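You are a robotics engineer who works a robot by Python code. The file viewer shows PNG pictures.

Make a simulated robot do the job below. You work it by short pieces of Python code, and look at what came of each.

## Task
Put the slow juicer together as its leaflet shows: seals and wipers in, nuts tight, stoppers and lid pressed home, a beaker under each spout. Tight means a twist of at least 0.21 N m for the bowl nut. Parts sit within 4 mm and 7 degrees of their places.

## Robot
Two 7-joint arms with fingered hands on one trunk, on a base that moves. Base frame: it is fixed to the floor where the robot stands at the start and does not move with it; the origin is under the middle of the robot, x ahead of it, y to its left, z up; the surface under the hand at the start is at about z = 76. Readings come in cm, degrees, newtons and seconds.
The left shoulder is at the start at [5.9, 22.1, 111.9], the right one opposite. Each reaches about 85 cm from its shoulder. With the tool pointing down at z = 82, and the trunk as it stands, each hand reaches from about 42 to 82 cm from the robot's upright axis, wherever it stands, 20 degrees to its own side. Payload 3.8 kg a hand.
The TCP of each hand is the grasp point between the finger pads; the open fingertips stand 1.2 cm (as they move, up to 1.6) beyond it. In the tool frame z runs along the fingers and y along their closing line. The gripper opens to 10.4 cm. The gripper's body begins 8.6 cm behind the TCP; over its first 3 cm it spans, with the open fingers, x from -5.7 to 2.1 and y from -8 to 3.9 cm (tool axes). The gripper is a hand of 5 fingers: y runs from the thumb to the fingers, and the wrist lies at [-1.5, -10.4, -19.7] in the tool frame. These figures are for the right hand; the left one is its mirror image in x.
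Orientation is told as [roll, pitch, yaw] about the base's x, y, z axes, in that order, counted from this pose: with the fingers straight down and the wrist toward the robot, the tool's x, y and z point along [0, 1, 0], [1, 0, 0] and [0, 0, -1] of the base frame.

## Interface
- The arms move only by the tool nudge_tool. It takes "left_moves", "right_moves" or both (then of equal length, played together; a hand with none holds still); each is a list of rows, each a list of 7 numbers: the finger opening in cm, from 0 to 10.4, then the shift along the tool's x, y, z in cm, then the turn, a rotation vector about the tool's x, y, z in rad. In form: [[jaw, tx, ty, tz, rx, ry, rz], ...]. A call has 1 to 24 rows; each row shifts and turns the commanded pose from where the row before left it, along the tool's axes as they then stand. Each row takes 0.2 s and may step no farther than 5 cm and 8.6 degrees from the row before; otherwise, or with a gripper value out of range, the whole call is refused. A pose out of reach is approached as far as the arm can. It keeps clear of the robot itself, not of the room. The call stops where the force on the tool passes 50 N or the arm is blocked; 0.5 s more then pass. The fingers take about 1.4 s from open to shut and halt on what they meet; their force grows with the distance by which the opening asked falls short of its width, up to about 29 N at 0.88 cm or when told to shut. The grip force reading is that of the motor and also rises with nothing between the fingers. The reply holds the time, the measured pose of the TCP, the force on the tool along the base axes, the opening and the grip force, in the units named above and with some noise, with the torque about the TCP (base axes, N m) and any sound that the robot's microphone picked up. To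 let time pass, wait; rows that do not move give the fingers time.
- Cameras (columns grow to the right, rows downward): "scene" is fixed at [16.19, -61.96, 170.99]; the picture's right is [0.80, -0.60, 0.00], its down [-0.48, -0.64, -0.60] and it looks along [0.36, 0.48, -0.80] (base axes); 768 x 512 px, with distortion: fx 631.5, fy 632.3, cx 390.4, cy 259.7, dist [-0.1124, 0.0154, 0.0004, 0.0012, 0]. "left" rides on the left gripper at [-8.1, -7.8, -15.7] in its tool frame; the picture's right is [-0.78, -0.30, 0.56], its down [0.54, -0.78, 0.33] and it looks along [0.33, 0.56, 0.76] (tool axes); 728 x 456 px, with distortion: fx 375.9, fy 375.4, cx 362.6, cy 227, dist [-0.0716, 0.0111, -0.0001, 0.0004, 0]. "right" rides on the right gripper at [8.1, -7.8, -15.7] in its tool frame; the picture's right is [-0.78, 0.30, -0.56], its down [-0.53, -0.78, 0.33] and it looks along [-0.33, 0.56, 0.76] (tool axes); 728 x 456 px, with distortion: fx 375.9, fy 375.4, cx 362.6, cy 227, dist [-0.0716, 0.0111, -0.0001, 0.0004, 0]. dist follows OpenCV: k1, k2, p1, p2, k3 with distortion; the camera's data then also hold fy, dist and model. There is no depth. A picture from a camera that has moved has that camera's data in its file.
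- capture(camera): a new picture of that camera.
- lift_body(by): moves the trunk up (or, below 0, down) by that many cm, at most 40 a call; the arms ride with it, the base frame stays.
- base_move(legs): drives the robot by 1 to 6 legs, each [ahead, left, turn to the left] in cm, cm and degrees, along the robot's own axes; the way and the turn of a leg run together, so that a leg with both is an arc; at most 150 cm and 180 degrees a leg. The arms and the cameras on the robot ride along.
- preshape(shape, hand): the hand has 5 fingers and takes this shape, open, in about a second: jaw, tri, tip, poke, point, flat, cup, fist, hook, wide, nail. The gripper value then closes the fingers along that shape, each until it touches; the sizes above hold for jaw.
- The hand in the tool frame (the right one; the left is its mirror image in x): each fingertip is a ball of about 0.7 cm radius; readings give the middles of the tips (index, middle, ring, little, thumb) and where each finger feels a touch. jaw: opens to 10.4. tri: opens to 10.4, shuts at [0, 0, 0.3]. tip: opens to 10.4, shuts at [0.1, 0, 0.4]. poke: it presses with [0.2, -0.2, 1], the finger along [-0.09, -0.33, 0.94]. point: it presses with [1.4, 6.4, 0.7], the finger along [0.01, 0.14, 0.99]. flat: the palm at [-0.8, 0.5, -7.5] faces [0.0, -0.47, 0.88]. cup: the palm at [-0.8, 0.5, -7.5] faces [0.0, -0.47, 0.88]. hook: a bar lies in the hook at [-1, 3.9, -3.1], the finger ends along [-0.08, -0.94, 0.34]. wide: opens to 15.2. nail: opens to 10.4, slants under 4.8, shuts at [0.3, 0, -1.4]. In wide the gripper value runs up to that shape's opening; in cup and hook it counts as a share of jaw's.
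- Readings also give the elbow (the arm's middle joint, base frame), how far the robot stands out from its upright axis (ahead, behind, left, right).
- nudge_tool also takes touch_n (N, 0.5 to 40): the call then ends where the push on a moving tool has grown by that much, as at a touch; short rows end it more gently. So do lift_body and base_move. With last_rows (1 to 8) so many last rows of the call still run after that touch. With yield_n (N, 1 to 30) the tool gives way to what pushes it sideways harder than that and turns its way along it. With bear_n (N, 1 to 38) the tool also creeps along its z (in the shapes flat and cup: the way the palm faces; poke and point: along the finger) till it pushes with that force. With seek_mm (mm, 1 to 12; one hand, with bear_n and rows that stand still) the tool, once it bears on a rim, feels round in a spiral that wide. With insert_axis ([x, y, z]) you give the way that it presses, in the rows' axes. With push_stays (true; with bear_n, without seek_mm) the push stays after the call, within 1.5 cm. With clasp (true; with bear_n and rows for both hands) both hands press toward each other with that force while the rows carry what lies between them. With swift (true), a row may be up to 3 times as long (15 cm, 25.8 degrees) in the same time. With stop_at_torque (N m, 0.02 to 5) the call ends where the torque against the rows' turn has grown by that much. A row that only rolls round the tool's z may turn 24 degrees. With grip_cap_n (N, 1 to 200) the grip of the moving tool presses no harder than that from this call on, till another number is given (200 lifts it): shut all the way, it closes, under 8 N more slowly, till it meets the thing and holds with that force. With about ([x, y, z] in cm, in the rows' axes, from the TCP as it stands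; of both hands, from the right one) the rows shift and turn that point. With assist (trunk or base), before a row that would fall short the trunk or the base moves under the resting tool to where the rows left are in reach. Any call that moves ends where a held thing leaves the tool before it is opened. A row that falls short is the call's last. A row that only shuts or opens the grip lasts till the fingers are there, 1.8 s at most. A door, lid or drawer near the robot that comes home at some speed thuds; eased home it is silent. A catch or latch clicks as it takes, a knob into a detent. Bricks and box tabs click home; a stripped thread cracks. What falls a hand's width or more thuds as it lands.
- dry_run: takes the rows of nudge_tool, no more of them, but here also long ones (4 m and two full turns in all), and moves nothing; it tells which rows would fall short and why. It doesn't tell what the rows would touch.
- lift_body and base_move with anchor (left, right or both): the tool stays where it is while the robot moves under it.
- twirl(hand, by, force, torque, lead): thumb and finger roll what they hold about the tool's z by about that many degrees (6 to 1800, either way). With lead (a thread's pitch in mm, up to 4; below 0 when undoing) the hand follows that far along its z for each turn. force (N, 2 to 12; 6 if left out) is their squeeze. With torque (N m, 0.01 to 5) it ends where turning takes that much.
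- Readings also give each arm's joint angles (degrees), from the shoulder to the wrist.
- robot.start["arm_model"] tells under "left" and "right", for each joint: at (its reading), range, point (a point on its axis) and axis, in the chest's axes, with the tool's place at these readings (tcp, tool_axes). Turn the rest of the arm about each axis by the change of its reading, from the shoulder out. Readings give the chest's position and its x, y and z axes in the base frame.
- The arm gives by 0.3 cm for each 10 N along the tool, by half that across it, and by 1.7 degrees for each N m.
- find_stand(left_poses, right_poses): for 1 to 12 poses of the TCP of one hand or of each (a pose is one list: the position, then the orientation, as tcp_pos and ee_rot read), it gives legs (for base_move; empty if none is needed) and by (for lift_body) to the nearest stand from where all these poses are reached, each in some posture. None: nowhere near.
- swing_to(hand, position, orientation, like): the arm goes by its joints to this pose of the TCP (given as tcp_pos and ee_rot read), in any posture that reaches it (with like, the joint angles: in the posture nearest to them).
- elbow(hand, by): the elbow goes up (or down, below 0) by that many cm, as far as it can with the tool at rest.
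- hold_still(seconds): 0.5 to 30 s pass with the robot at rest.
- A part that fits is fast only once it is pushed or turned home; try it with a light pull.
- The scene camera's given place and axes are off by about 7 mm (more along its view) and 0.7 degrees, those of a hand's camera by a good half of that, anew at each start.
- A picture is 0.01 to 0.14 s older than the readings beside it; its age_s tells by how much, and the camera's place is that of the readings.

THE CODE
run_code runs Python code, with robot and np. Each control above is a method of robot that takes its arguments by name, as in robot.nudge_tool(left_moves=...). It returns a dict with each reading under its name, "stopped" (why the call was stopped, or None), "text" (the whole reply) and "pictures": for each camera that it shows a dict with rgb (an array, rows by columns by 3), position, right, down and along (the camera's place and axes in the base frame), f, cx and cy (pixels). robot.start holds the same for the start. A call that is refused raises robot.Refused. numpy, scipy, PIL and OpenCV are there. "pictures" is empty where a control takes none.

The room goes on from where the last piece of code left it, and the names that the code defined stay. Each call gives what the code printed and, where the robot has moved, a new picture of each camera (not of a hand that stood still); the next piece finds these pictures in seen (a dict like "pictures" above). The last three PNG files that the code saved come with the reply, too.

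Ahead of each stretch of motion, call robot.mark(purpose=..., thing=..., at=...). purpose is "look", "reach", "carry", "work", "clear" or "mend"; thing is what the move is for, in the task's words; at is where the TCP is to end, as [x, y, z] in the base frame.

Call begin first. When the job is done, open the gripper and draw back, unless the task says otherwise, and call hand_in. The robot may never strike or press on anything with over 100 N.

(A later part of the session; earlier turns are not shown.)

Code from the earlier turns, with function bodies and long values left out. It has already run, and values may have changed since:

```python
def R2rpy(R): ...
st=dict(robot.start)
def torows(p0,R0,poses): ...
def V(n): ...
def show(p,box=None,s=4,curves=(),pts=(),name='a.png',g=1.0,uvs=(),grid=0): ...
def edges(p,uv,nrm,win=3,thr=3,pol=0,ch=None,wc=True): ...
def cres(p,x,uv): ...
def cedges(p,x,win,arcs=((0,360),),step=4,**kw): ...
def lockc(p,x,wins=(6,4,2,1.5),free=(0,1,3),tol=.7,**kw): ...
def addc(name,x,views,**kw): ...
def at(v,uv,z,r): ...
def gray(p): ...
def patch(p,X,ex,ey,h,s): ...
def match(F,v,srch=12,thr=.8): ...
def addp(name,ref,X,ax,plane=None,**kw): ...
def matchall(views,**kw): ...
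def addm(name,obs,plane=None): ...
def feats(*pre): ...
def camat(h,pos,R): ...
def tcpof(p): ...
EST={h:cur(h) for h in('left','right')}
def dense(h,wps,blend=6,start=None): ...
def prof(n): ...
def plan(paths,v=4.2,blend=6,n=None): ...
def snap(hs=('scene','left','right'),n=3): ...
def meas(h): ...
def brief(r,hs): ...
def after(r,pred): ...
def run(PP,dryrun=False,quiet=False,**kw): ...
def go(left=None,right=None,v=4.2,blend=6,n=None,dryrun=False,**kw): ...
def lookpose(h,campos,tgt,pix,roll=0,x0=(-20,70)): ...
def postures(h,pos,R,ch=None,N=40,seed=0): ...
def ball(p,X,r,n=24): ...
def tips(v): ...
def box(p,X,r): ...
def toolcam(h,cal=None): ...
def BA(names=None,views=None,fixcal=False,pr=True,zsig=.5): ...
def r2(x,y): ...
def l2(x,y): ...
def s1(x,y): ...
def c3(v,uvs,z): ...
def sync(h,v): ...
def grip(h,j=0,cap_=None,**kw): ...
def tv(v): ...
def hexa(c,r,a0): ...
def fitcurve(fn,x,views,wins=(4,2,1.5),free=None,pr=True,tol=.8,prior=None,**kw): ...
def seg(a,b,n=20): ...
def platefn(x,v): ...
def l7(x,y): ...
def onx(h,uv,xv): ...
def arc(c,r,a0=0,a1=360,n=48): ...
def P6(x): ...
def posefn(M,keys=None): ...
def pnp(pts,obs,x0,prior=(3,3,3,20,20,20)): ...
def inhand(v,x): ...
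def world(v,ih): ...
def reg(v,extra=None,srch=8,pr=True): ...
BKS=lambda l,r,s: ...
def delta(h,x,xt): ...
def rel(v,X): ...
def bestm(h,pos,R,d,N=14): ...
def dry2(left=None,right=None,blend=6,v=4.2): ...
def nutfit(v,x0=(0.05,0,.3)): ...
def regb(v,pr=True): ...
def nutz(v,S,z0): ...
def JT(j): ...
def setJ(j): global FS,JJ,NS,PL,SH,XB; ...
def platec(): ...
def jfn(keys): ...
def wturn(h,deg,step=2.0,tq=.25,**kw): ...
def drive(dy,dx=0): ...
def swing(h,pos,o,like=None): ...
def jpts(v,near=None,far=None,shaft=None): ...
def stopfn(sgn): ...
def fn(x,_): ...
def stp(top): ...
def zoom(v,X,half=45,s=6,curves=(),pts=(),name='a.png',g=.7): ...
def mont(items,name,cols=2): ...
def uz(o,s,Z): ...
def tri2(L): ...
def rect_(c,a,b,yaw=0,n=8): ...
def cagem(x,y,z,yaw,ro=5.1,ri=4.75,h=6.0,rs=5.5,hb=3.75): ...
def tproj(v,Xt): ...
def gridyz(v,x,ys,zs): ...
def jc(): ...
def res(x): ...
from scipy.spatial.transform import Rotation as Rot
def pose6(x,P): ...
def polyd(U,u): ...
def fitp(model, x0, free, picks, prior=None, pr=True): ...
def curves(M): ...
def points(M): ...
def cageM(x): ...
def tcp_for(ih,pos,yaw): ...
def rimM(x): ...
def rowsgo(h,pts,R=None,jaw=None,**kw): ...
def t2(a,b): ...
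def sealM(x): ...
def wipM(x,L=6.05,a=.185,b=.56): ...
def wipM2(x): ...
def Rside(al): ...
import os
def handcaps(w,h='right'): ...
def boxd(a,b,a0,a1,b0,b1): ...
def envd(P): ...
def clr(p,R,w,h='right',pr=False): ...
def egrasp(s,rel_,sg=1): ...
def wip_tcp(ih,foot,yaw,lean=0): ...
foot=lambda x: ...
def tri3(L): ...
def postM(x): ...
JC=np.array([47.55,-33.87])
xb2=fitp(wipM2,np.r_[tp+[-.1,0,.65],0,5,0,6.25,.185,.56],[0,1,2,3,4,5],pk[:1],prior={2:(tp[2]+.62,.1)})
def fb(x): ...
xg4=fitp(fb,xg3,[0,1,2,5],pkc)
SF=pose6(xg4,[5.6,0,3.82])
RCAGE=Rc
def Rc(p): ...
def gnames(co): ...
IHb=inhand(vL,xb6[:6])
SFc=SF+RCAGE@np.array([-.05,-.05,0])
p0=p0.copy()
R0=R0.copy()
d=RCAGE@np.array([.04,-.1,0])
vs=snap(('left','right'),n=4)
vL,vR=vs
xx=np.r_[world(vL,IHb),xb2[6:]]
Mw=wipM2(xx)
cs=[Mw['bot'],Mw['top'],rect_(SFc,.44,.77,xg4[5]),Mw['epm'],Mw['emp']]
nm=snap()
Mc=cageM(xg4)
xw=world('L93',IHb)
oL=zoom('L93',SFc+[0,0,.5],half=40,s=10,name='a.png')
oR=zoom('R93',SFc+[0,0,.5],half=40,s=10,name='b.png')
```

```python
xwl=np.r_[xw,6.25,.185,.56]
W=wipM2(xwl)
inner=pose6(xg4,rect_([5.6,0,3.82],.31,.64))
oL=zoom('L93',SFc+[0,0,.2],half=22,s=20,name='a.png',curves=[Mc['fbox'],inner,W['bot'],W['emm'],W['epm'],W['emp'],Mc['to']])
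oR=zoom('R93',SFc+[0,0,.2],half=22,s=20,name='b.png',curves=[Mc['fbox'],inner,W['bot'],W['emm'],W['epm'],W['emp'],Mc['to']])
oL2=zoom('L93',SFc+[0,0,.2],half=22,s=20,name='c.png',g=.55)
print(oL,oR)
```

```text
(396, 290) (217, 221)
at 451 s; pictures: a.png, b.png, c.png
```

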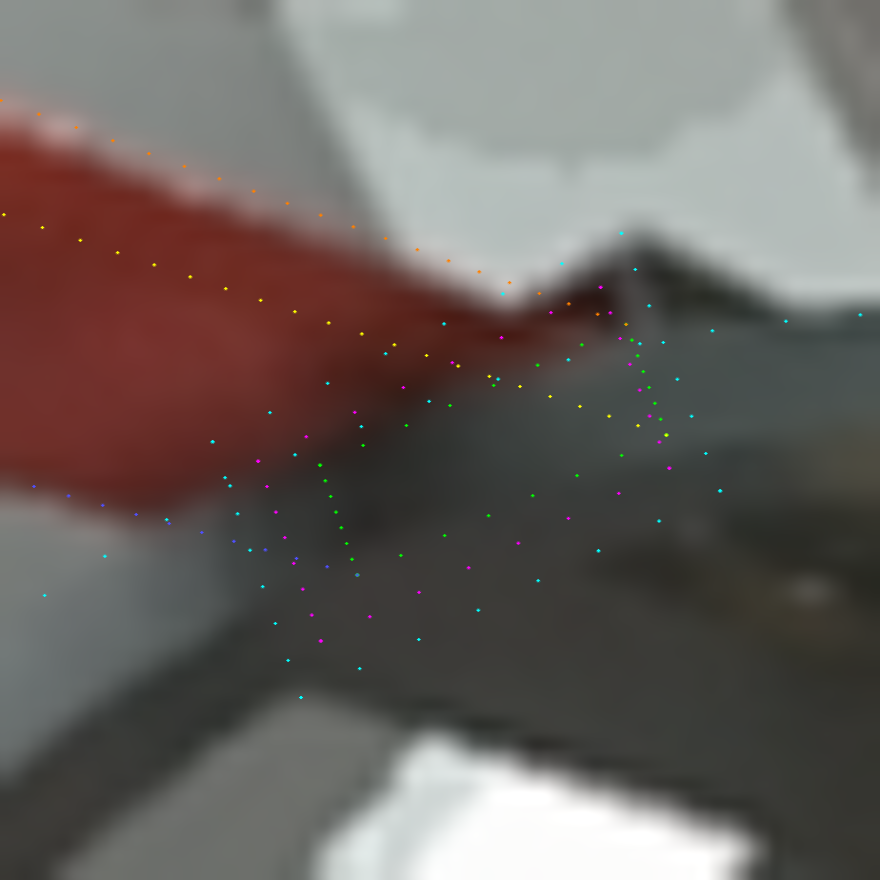

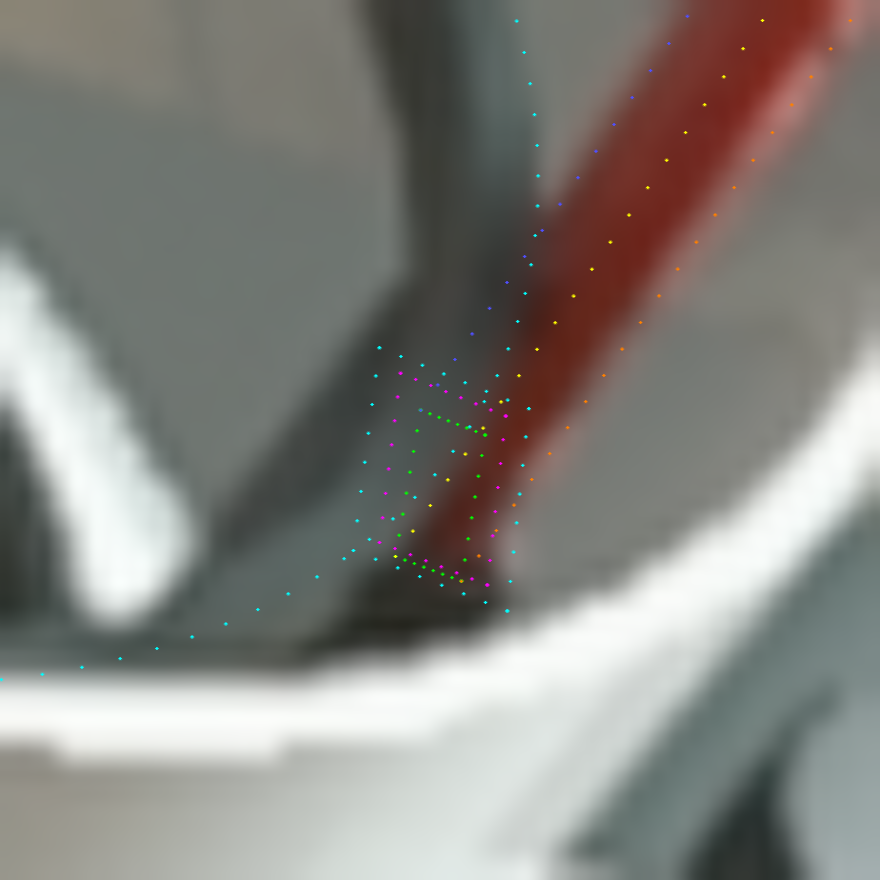

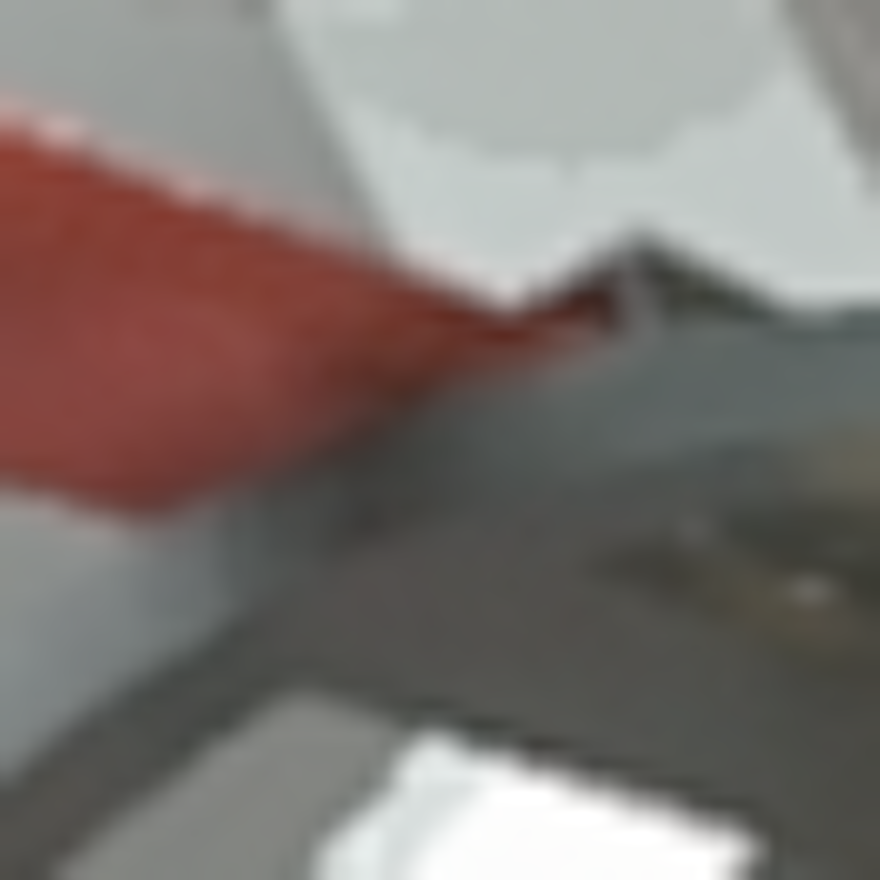

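```python
p0,R0=EST['left']
f0=p0+R0@(IHb[0]+IHb[1]@np.array([0,0,-6.25]))
ya=np.radians(-15.4); er_=np.array([np.cos(ya),np.sin(ya),0]); et_=np.array([-np.sin(ya),np.cos(ya),0]); ez_=np.array([0,0,1.])
def leanpose(dr,dt,dz,lean):
    Q=Rot.from_rotvec(-er_*np.radians(lean)).as_matrix()
    f=f0+dr*er_+dt*et_+dz*ez_
    return (f+Q@(p0-f0),Q@R0)
PL=[leanpose(0,0,.25,0),leanpose(-.02,-.12,.35,5),leanpose(-.03,-.25,.3,10),leanpose(-.03,-.25,.12,10),leanpose(-.03,-.25,-.02,10),
    leanpose(-.03,0,-.04,10),leanpose(-.03,.17,-.06,10),leanpose(-.03,.15,-.25,8),leanpose(-.03,.15,-.45,5),leanpose(-.03,.15,-.65,2)]
print(f0)
for p,R in PL: print(p.round(2),R2rpy(R),clr(p,R,0.4,'left'))
rows_=torows(p0,R0,[(p,R,0) for p,R in PL])
print(robot.dry_run(left_moves=rows_)['text'])
```

```text
[ 53.03 -35.06  94.67]
[ 53.03 -34.82 100.51] [ -0.2   -1.54 -13.38] {'ring': (2.8, 3), 'bowl': (0.96, 0), 'shaft': (6.12, 3), 'floor': (8.7, 3), 'post': (2.8, 3)}
[ 53.11 -34.46 100.57] [ -5.2   -1.36 -13.25] {'ring': (2.86, 3), 'bowl': (1.02, 0), 'shaft': (6.19, 3), 'floor': (8.76, 3), 'post': (2.87, 3)}
[ 53.19 -34.12 100.43] [-10.19  -1.17 -13.14] {'ring': (2.74, 3), 'bowl': (0.9, 0), 'shaft': (6.12, 3), 'floor': (8.64, 3), 'post': (2.74, 3)}
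[ 53.19 -34.12 100.25] [-10.19  -1.17 -13.14] {'ring': (2.56, 3), 'bowl': (0.72, 0), 'shaft': (5.98, 3), 'floor': (8.46, 3), 'post': (2.56, 3)}
[ 53.19 -34.12 100.11] [-10.19  -1.17 -13.14] {'ring': (2.42, 3), 'bowl': (0.58, 0), 'shaft': (5.87, 3), 'floor': (8.32, 3), 'post': (2.42, 3)}
[ 53.26 -33.88 100.09] [-10.19  -1.17 -13.14] {'ring': (2.4, 3), 'bowl': (0.56, 0), 'shaft': (5.89, 3), 'floor': (8.3, 3), 'post': (2.42, 3)}
[ 53.31 -33.71 100.07] [-10.19  -1.17 -13.14] {'ring': (2.38, 3), 'bowl': (0.54, 0), 'shaft': (5.91, 3), 'floor': (8.28, 3), 'post': (2.43, 3)}
[ 53.25 -33.92  99.92] [ -8.2   -1.25 -13.18] {'ring': (2.22, 3), 'bowl': (0.38, 0), 'shaft': (5.75, 3), 'floor': (8.12, 3), 'post': (2.25, 3)}
[ 53.17 -34.2   99.77] [ -5.2   -1.36 -13.25] {'ring': (2.06, 3), 'bowl': (0.22, 0), 'shaft': (5.58, 3), 'floor': (7.96, 3), 'post': (2.07, 3)}
[ 53.1  -34.48  99.6 ] [ -2.2   -1.47 -13.32] {'ring': (1.89, 3), 'bowl': (0.05, 0), 'shaft': (5.41, 3), 'floor': (7.79, 3), 'post': (1.89, 3)}
every row is in reach
left fingertips at the last pose, as now bent (base frame): [[53.5, -34.8, 99.2], [52.8, -33.3, 105.1], [53.1, -31.6, 105.8], [53.2, -30.4, 106.3], [52.0, -34.2, 99.3]]
at 451 s; pictures: scene
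```

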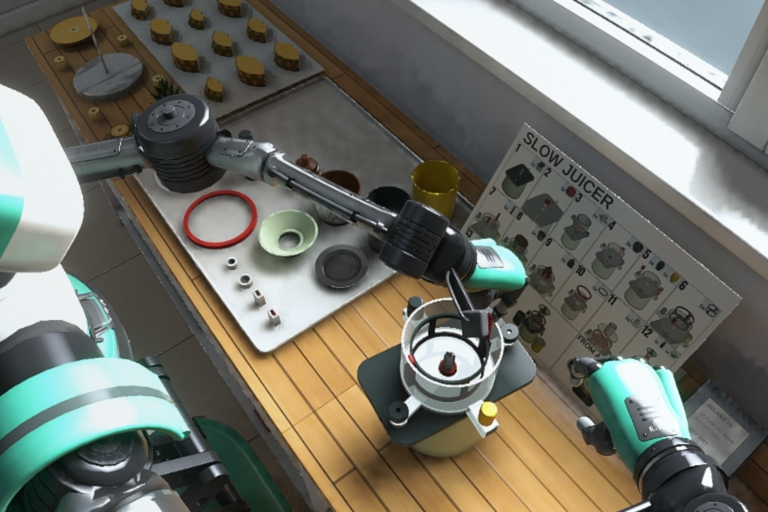

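```python
robot.mark(purpose='carry',thing='wiper',at=PL[-1][0].round(1).tolist())
r=rowsgo('left',[(p,R) for p,R in PL[:3]])
r=rowsgo('left',[(p,R) for p,R in PL[3:]],touch_n=1.5)
nm=snap(('left','right'))
for v in nm: reg(v)
xw=world(nm[0],IHb); print(xw,foot(xw))
W=wipM2(np.r_[xw,6.25,.185,.56])
oL=zoom(nm[0],SFc+[0,0,1.5],half=50,s=8,name='a.png',curves=[Mc['fbox'],W['bot'],W['epm'],W['emp']])
oR=zoom(nm[1],SFc+[0,0,1.5],half=50,s=8,name='b.png',curves=[Mc['fbox'],W['bot'],W['epm'],W['emp']])
```

```text
left tcp [53.18, -34.09, 100.36] [-10.7, -0.9, -13.3] F [1.1, 0.1, -1.0] T [0.02, -0.01, -0.02] open 0.05 grip 4.4 q [104.2, -12.6, -86.3, 63.3, 62.8, -69.6, 70.9] est [ 53.17 -34.09 100.41] [-10.36  -1.09 -13.15]
  > left_touch: [[-0.12, -0.05, 0.38], -, -, -, [-0.09, -0.52, 0.32]]
  > left joints allow a turn about the tool's z of: [80.0, -20.0]
  > stops so far: 1
left tcp [53.15, -33.91, 100.25] [-8.6, -1.3, -13.1] F [-0.1, -0.6, 0.1] T [-0.04, -0.01, 0.02] open 0.13 grip 4.8 q [104.4, -13.5, -86.8, 62.4, 62.2, -70.7, 70.2] est [ 53.18 -33.91 100.1 ] [ -8.65  -1.29 -13.13]
  > left_touch: [[-0.2, -0.04, 0.43], -, -, -, [-0.01, -0.5, 0.3]]
  > left joints allow a turn about the tool's z of: [80.0, -20.0]
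  > stops so far: 1
  > stopped in row 6 (left hand): the force on the tool changed by as much as was asked; the commanded pose now lies on the row's line, as far along as the tool got
views ['L94', 'R94']
L94 n 30 med 0.08 [-0.03 -0.01 -0.07 -0.02  0.02  0.07]
R94 n 30 med 0.12 [-0.   -0.1   0.    0.01  0.02  0.03]
[ 52.86 -33.97 100.7   -8.21  -3.49 -16.94] [ 52.96 -34.94  94.53]
at 454 s; pictures: scene, left, a.png, b.png
```

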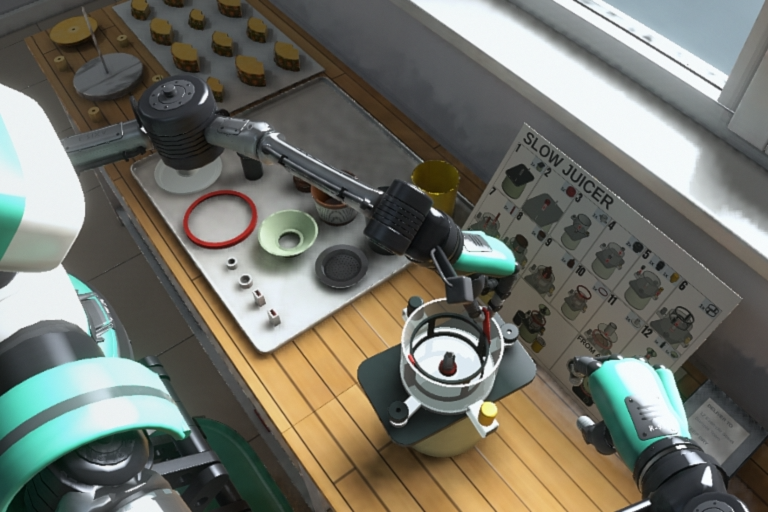

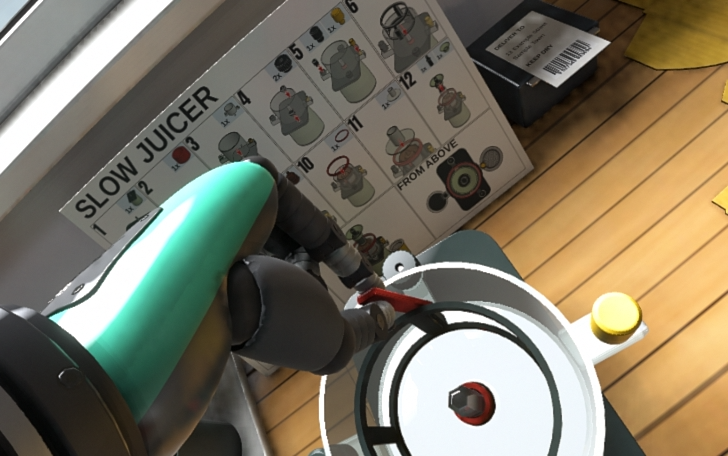

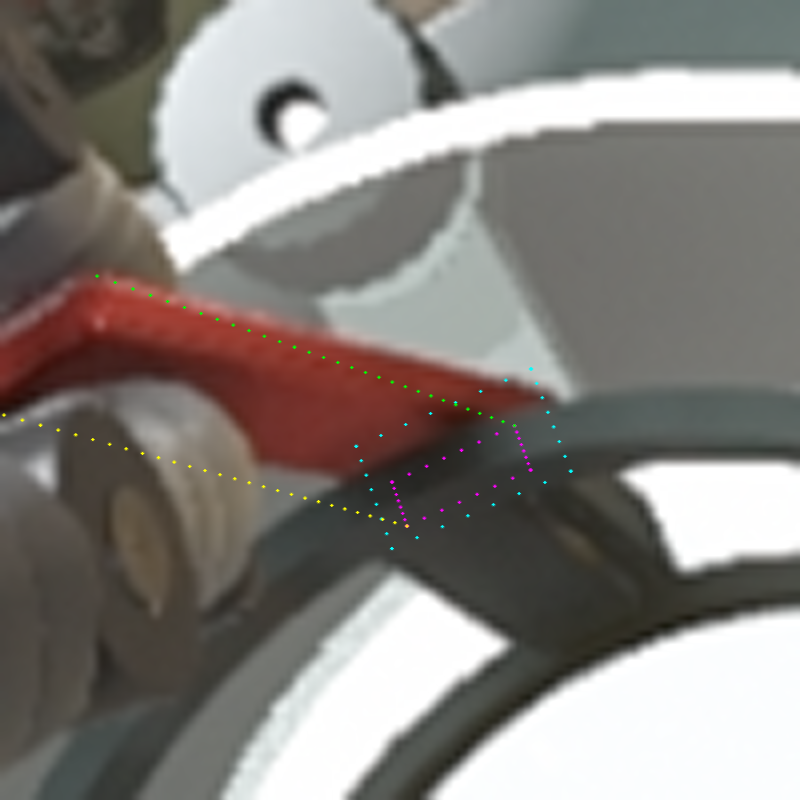

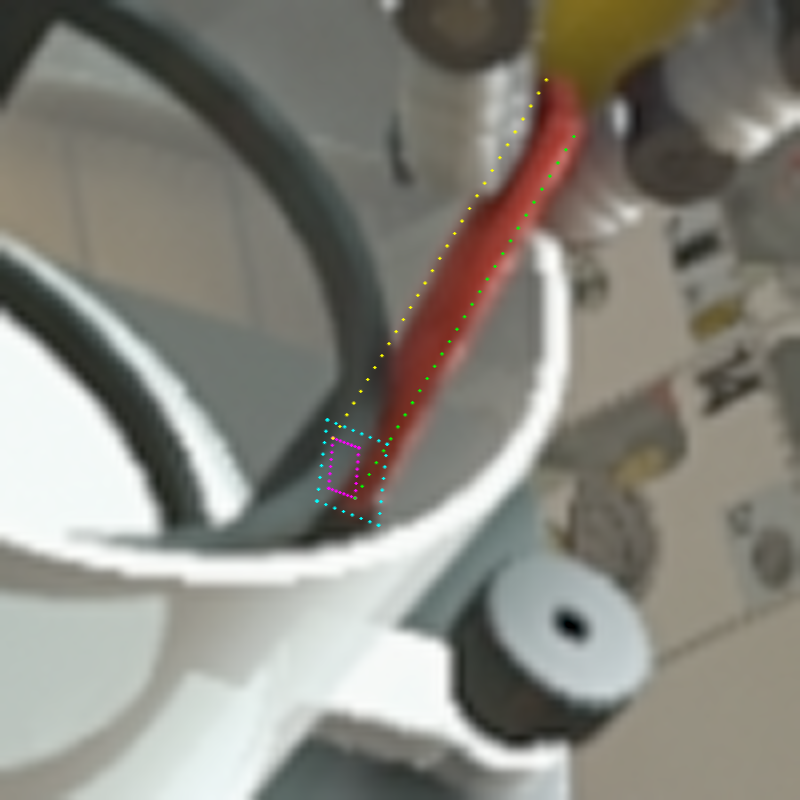

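```python
oL=zoom('L94',SFc+[0,0,2.5],half=50,s=10,name='a.png',g=.6,curves=[Mc['to'],Mc['bi']])
oR=zoom('R94',SFc+[0,0,2.5],half=45,s=10,name='b.png',g=.6,curves=[Mc['to'],Mc['bi']])
oS=zoom('S93',SFc+[0,0,2.5],half=30,s=12,name='c.png',g=.6)
print(oL,oR)
nm=snap(('scene',),5)
oS=zoom(nm[0],SFc+[0,0,2.5],half=30,s=14,name='c.png',g=.6)
```

```text
(357, 249) (204, 185)
views ['S95']
at 454 s; pictures: a.png, b.png, c.png
```

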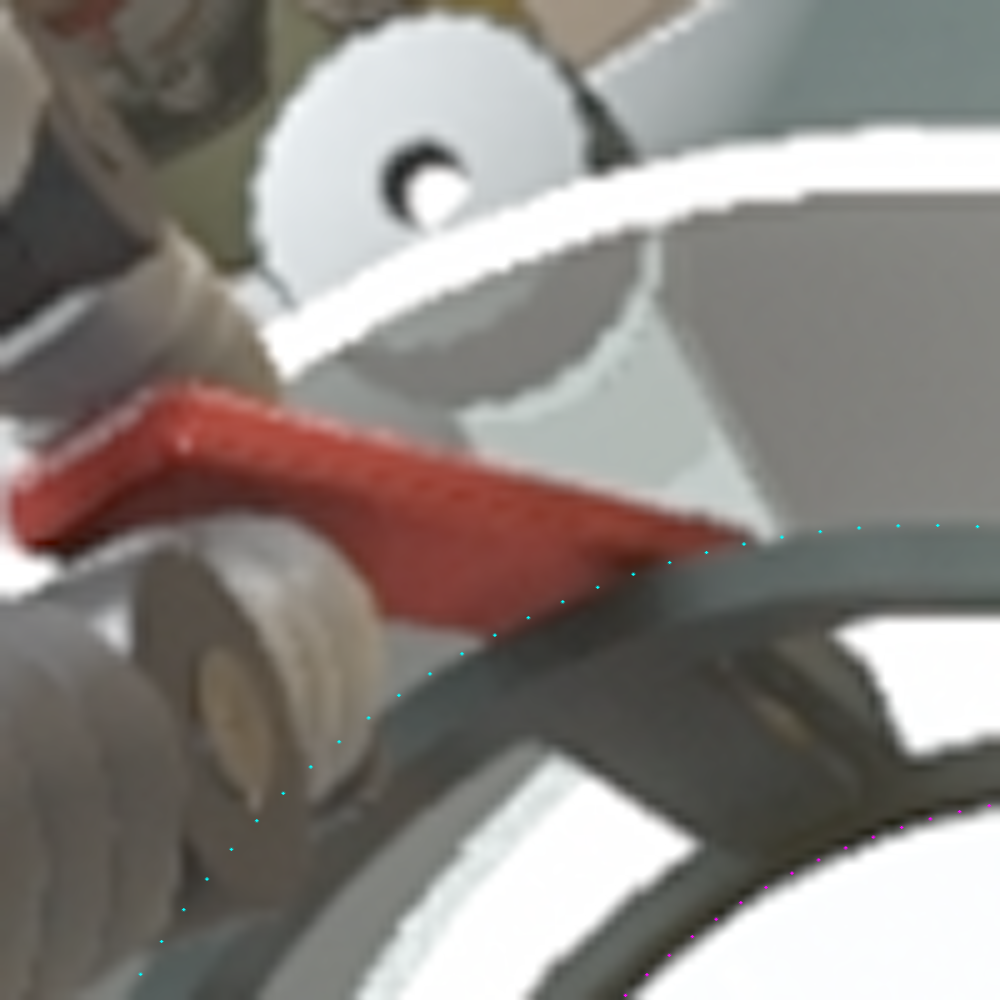

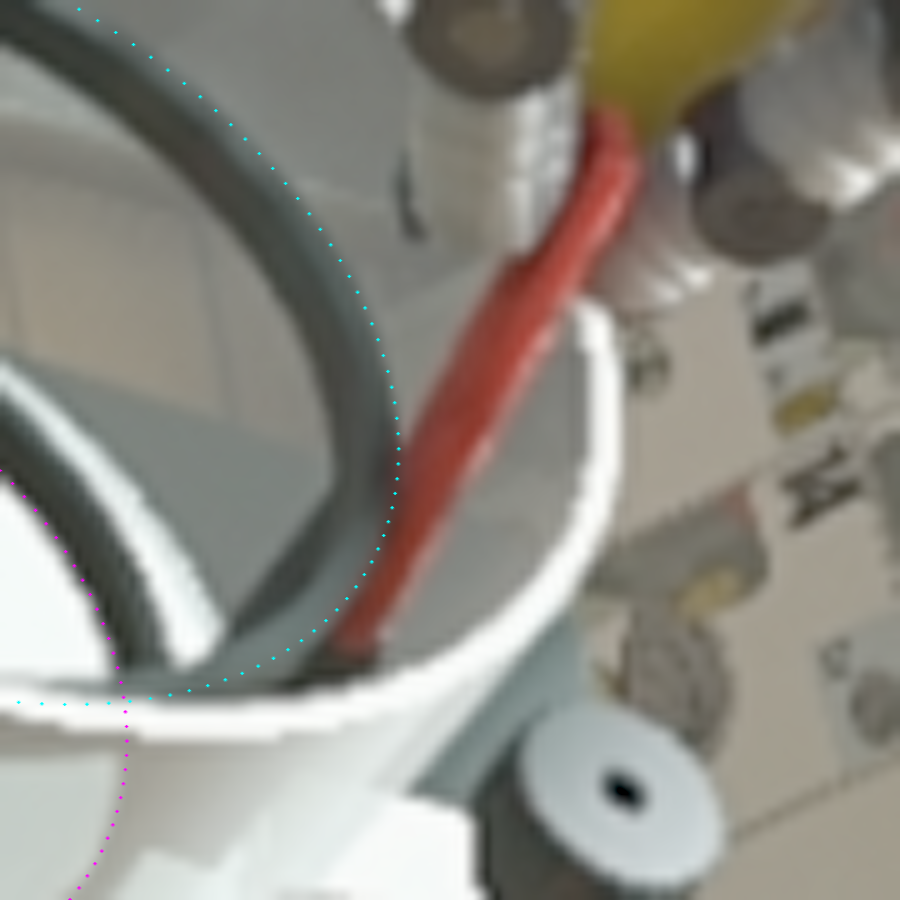

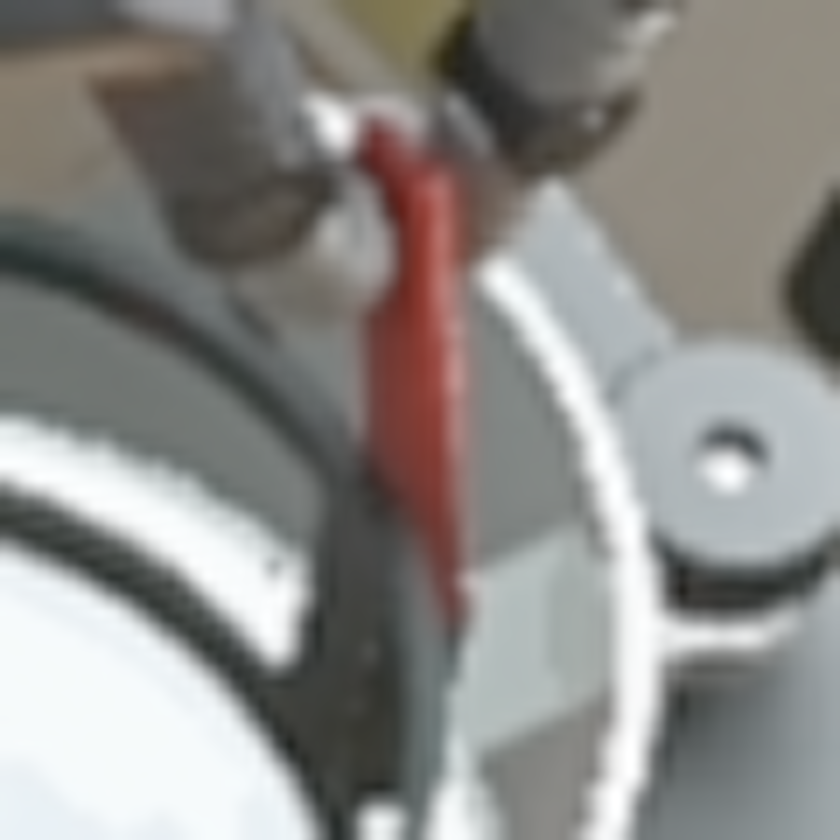

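```python
oL=(357,249); oR=(204,185)
pk=[('L94',oL,10,dict(pm=(178,378),mm=(188,452),mp=(32,555),pp=(8,487),epm=[(300,407),(450,452),(600,492),(740,525)],emp=[(390,620),(480,630)])),
    ('R94',oR,10,dict(epm=[(625,225),(560,335),(495,455),(430,560),(385,635)],emp=[(500,275),(450,355),(410,430)],pp=(625,108)))]
x1=fitp(wipM2,np.r_[xw,6.25,.185,.56],[0,1,2,3,4,5],pk,prior={5:(-17,3)})
print(foot(x1), (foot(x1)-SF)@er_, (foot(x1)-SF)@et_)
W=wipM2(x1)
zoom('L94',SFc+[0,0,2.5],half=50,s=10,name='a.png',g=.6,curves=[Mc['fbox'],W['bot'],W['top'],W['epm'],W['emp'],W['emm']])
zoom('R94',SFc+[0,0,2.5],half=45,s=10,name='b.png',g=.6,curves=[Mc['fbox'],W['bot'],W['top'],W['epm'],W['emp'],W['emm']])
oC=zoom('R94',np.r_[JC[:2],95],half=85,s=6,name='c.png',g=.7,curves=[Mc['to'],Mc['ti'],Mc['bi'],Mc['nbox'],Mc['fbox']])
```

```text
fit [ 52.87 -33.97 100.66 -11.87  -3.85 -12.36   6.25   0.18   0.56] rms 0.73 max 1.93
[ 53.   -35.32  94.56] 0.02464354439779981 -0.288379003773434
at 454 s; pictures: a.png, b.png, c.png
```

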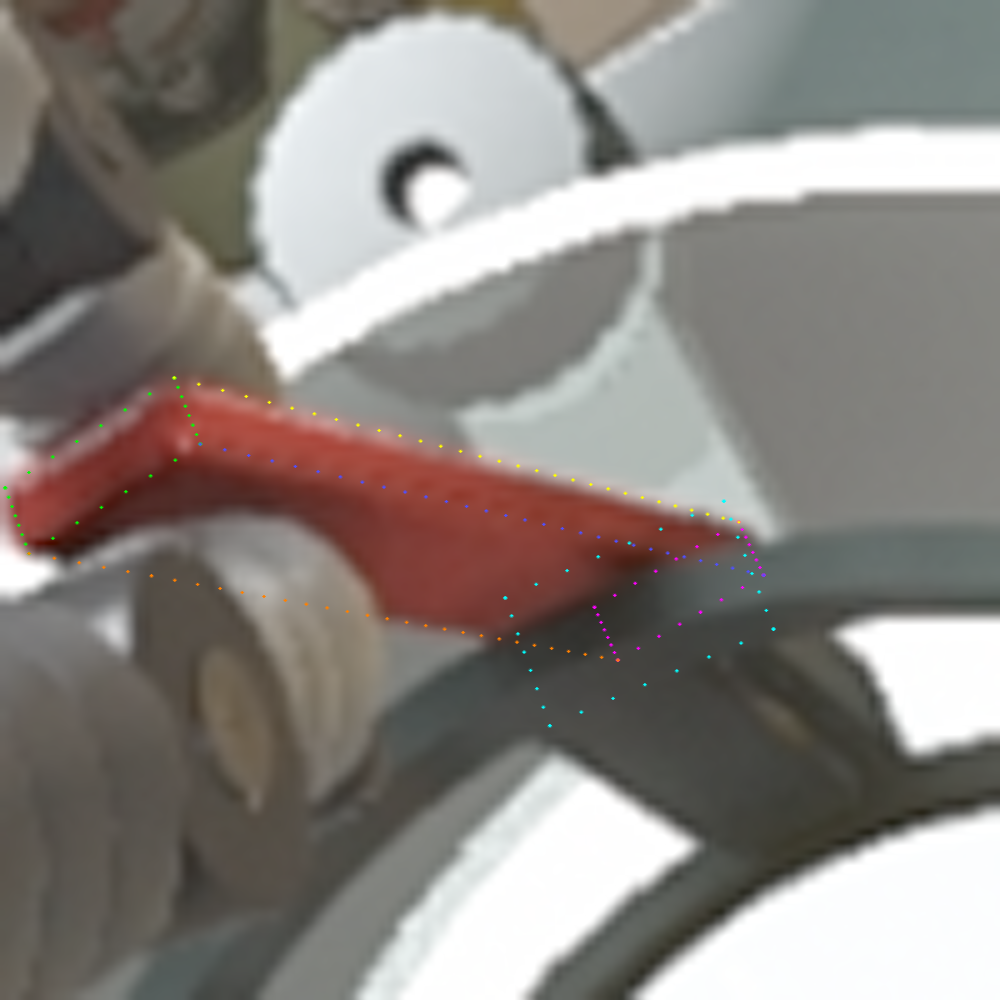

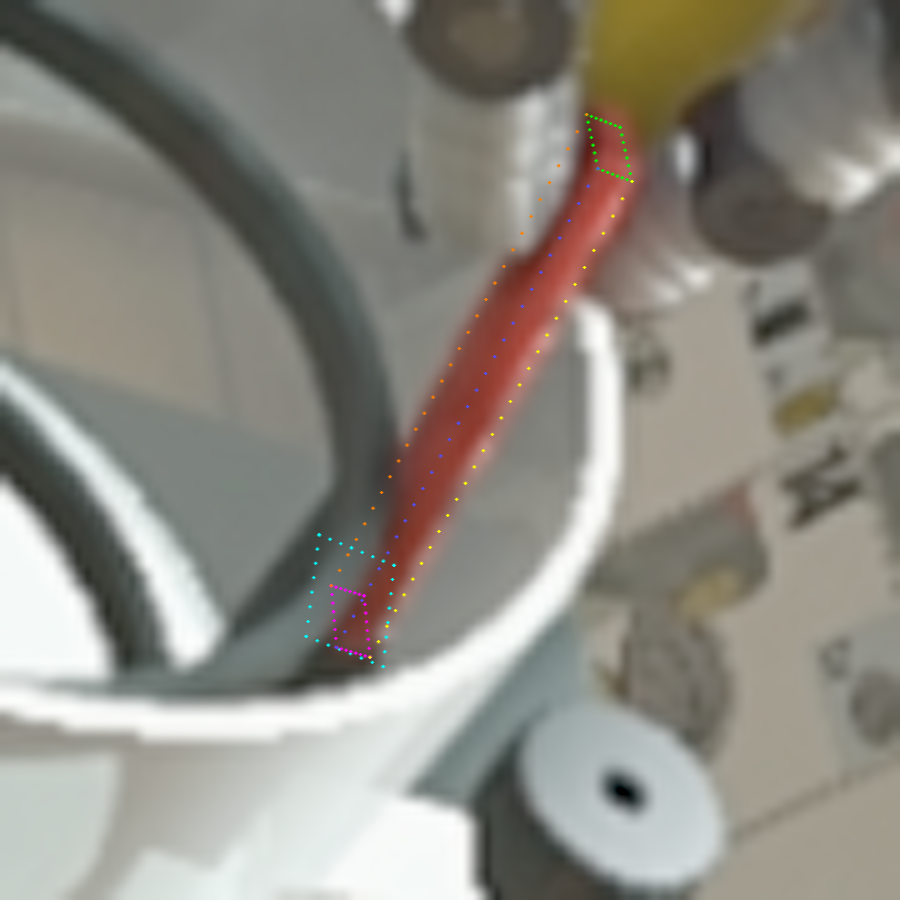

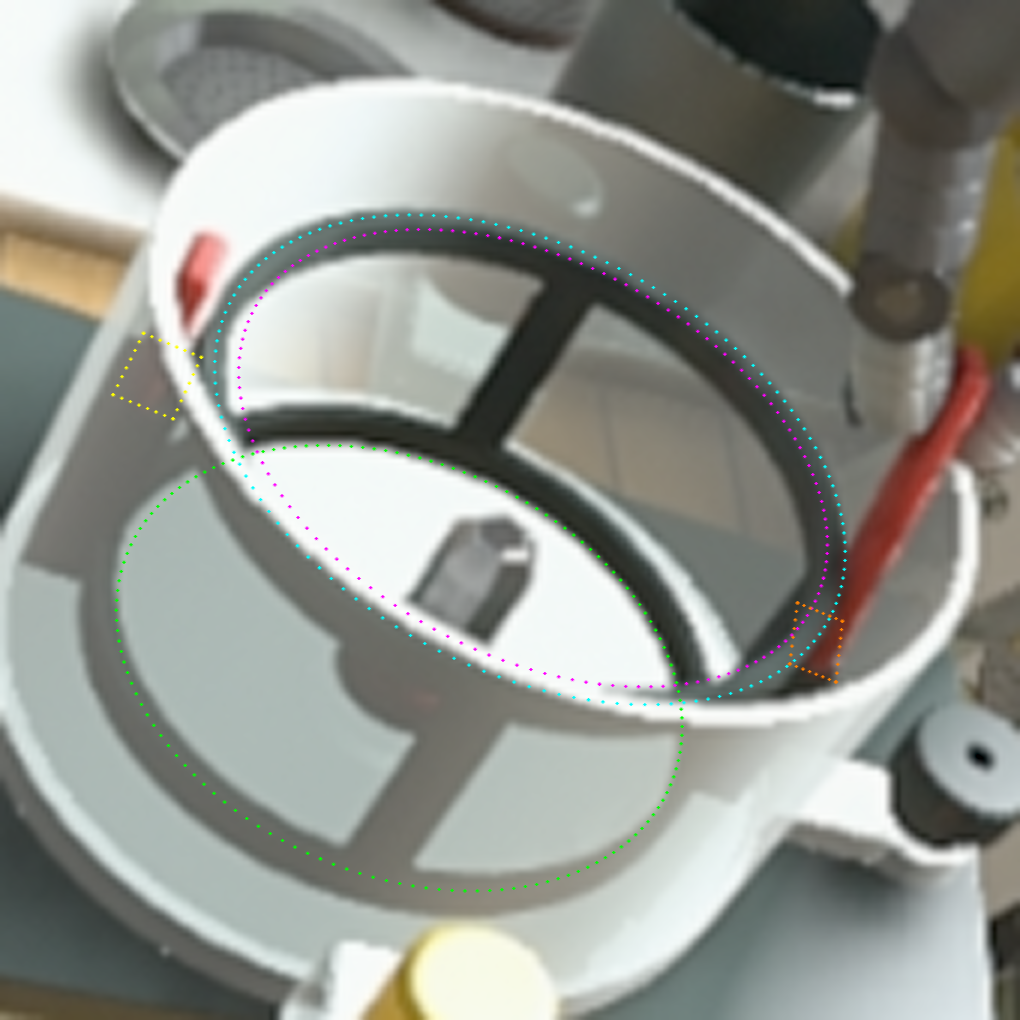

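```python
oCL=zoom('L94',np.r_[JC[:2],95.5]+[1.5,0,0],half=110,s=5,name='a.png',g=.6,curves=[Mc['to'],Mc['ti'],Mc['bi']])
oCR=zoom('R94',np.r_[JC[:2],95],half=85,s=6,name='b.png',g=.6)
oCS=zoom('S95',np.r_[JC[:2],95],half=60,s=8,name='c.png',g=.6,curves=[Mc['to'],Mc['ti'],Mc['bi']])
print(oCL,oCR,oCS)
```

```text
(329, 264) (103, 138) (389, 292)
at 454 s; pictures: a.png, b.png, c.png
```

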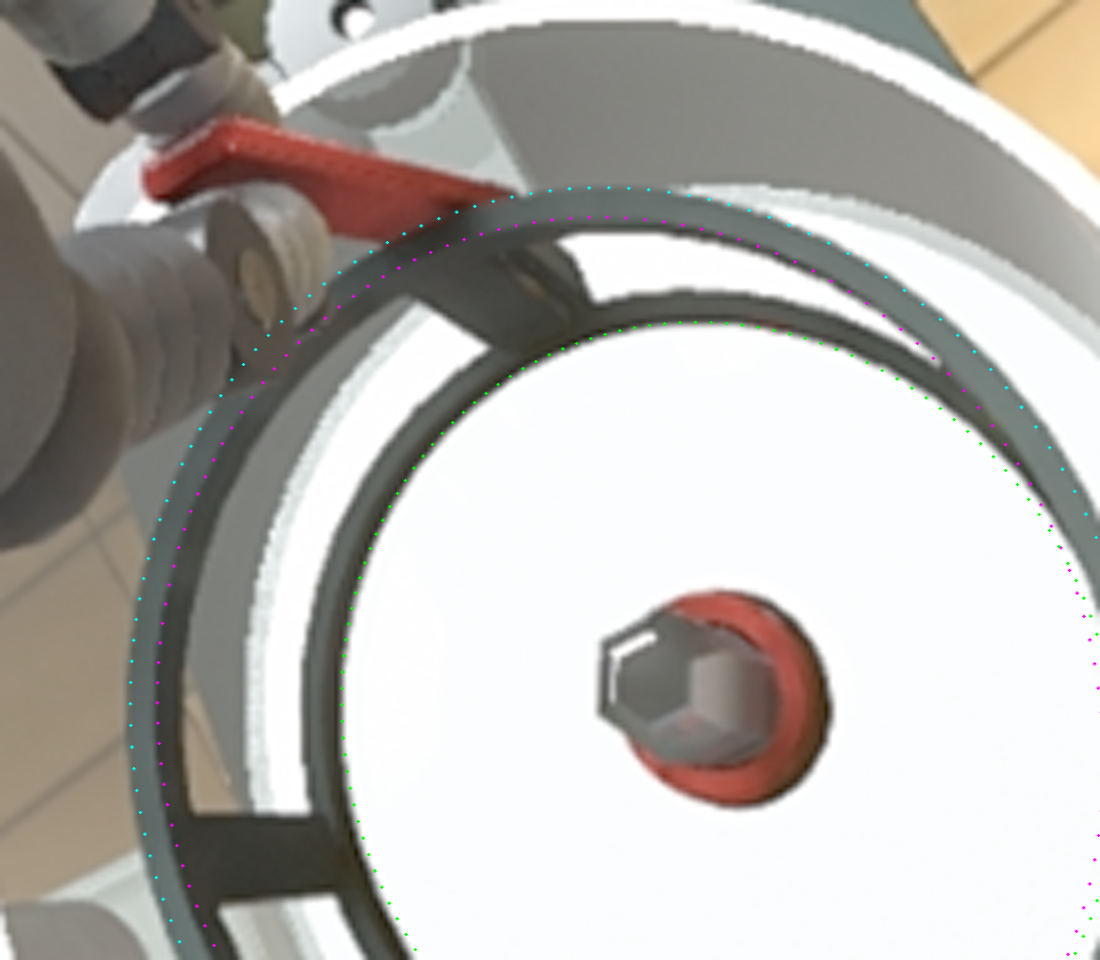

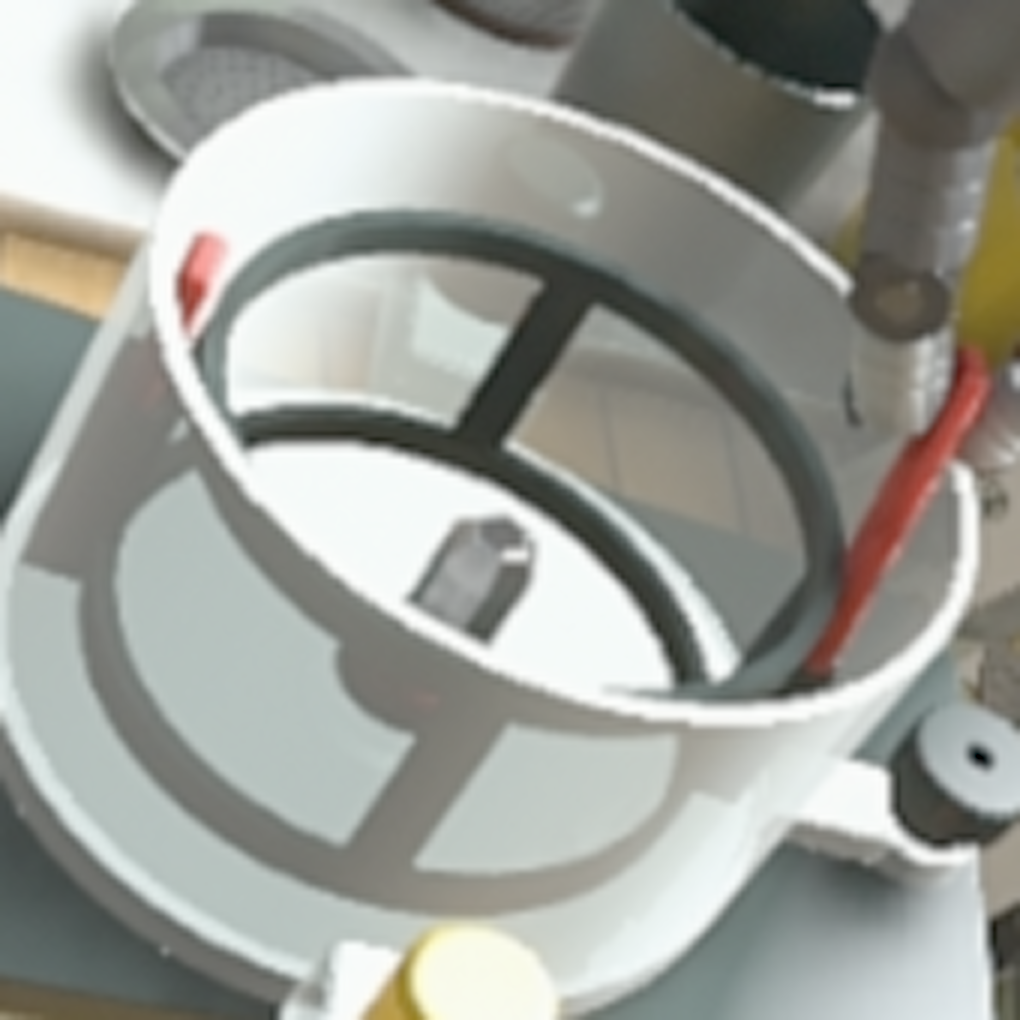

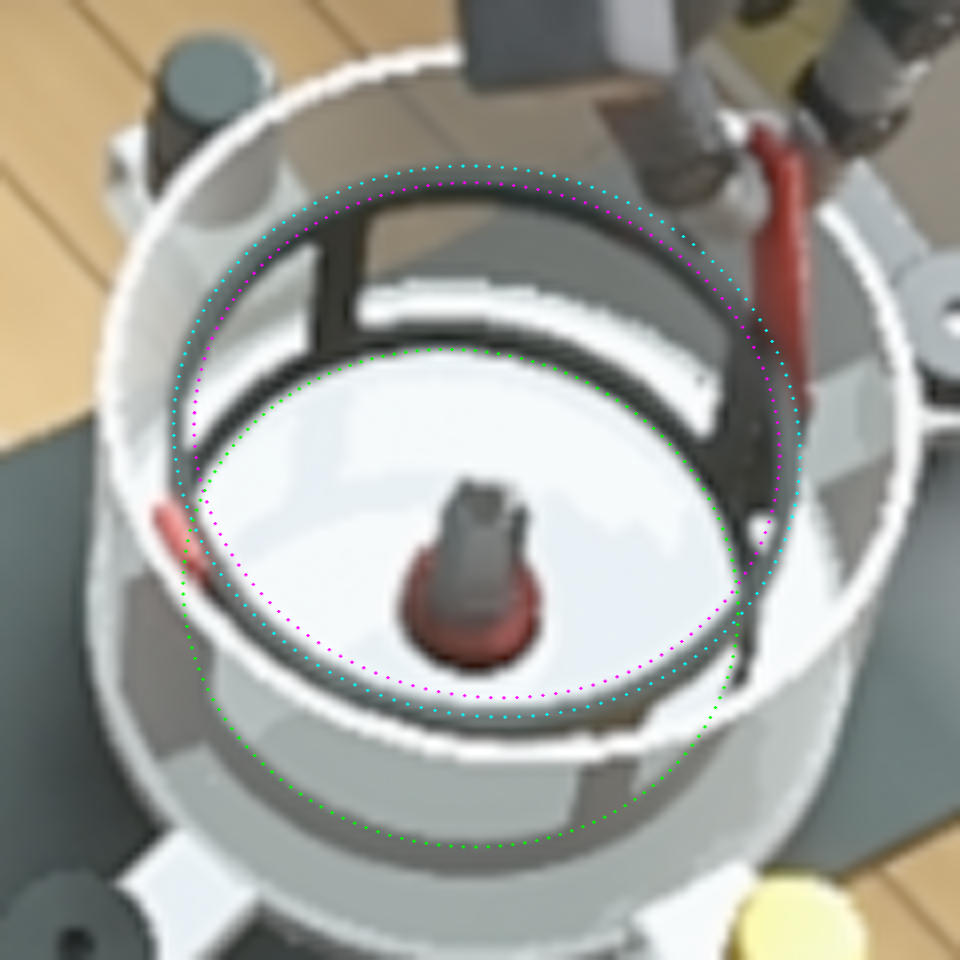

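```python
IHb=inhand('L94',x1[:6])
p0,R0=EST['left']
f0=p0+R0@(IHb[0]+IHb[1]@np.array([0,0,-6.25])); print(f0)
PL=[leanpose(-.04,0.03,.1,0),leanpose(-.08,.2,.09,0),leanpose(-.1,.37,.04,0),leanpose(-.1,.37,-.12,-1),leanpose(-.1,.36,-.3,-4),leanpose(-.1,.35,-.5,-7),leanpose(-.1,.35,-.68,-9)]
for p,R in PL: print(p.round(2),R2rpy(R),clr(p,R,0.4,'left')['bowl'])
rows_=torows(p0,R0,[(p,R,0) for p,R in PL])
d_=robot.dry_run(left_moves=rows_)['text']; print(d_[:60])
if d_.startswith('every'):
    r=rowsgo('left',[(p,R) for p,R in PL],touch_n=1.5)
    nm=snap(('left','right'))
    for v in nm: reg(v)
    xw=world(nm[0],IHb); print(xw,foot(xw))
    W=wipM2(np.r_[xw,6.25,.185,.56])
    oL=zoom(nm[0],SFc+[0,0,2.5],half=50,s=10,name='a.png',curves=[Mc['fbox'],W['bot'],W['epm'],W['emp']],g=.6)
    oR=zoom(nm[1],SFc+[0,0,2.5],half=45,s=10,name='b.png',curves=[Mc['fbox'],W['bot'],W['epm'],W['emp']],g=.6)
    print(oL,oR)
```

```text
[ 53.01 -35.32  94.64]
[ 53.15 -33.87 100.2 ] [ -8.65  -1.29 -13.13] (0.66, 0)
[ 53.16 -33.7  100.19] [ -8.65  -1.29 -13.13] (0.65, 0)
[ 53.18 -33.53 100.14] [ -8.65  -1.29 -13.13] (0.6, 0)
[ 53.16 -33.62 100.  ] [ -7.65  -1.33 -13.15] (0.46, 0)
[ 53.08 -33.91  99.88] [ -4.65  -1.44 -13.22] (0.34, 0)
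[ 53.   -34.2   99.73] [ -1.65  -1.55 -13.3 ] (0.18, 0)
[ 52.94 -34.39  99.57] [  0.35  -1.63 -13.36] (0.03, 0)
every row is in reach
left fingertips at the last pose, as n
left tcp [53.01, -34.1, 99.74] [-1.6, -1.4, -13.3] F [0.1, 0.6, -0.2] T [0.0, -0.06, 0.02] open 0.19 grip 4.2 q [105.7, -19.1, -88.3, 56.2, 61.8, -74.6, 66.5] est [ 53.08 -34.1   99.68] [ -1.56  -1.45 -13.24]
  > left_touch: [[-0.21, -0.04, 0.48], -, -, -, [-0.07, -0.51, 0.23]]
  > left joints allow a turn about the tool's z of: [80.0, -10.0]
  > stops so far: 1
  > stopped in row 7 (left hand): the force on the tool changed by as much as was asked; the commanded pose now lies on the row's line, as far along as the tool got
views ['L96', 'R96']
L96 n 32 med 0.1 [ 0.07  0.04 -0.04 -0.05  0.12  0.07]
R96 n 31 med 0.16 [-0.   -0.09 -0.    0.03  0.02  0.04]
[ 52.72 -34.28 100.19  -4.76  -4.06 -12.73] [ 53.04 -34.89  93.98]
(354, 245) (204, 184)
at 456 s; pictures: scene, left, a.png, b.png
```

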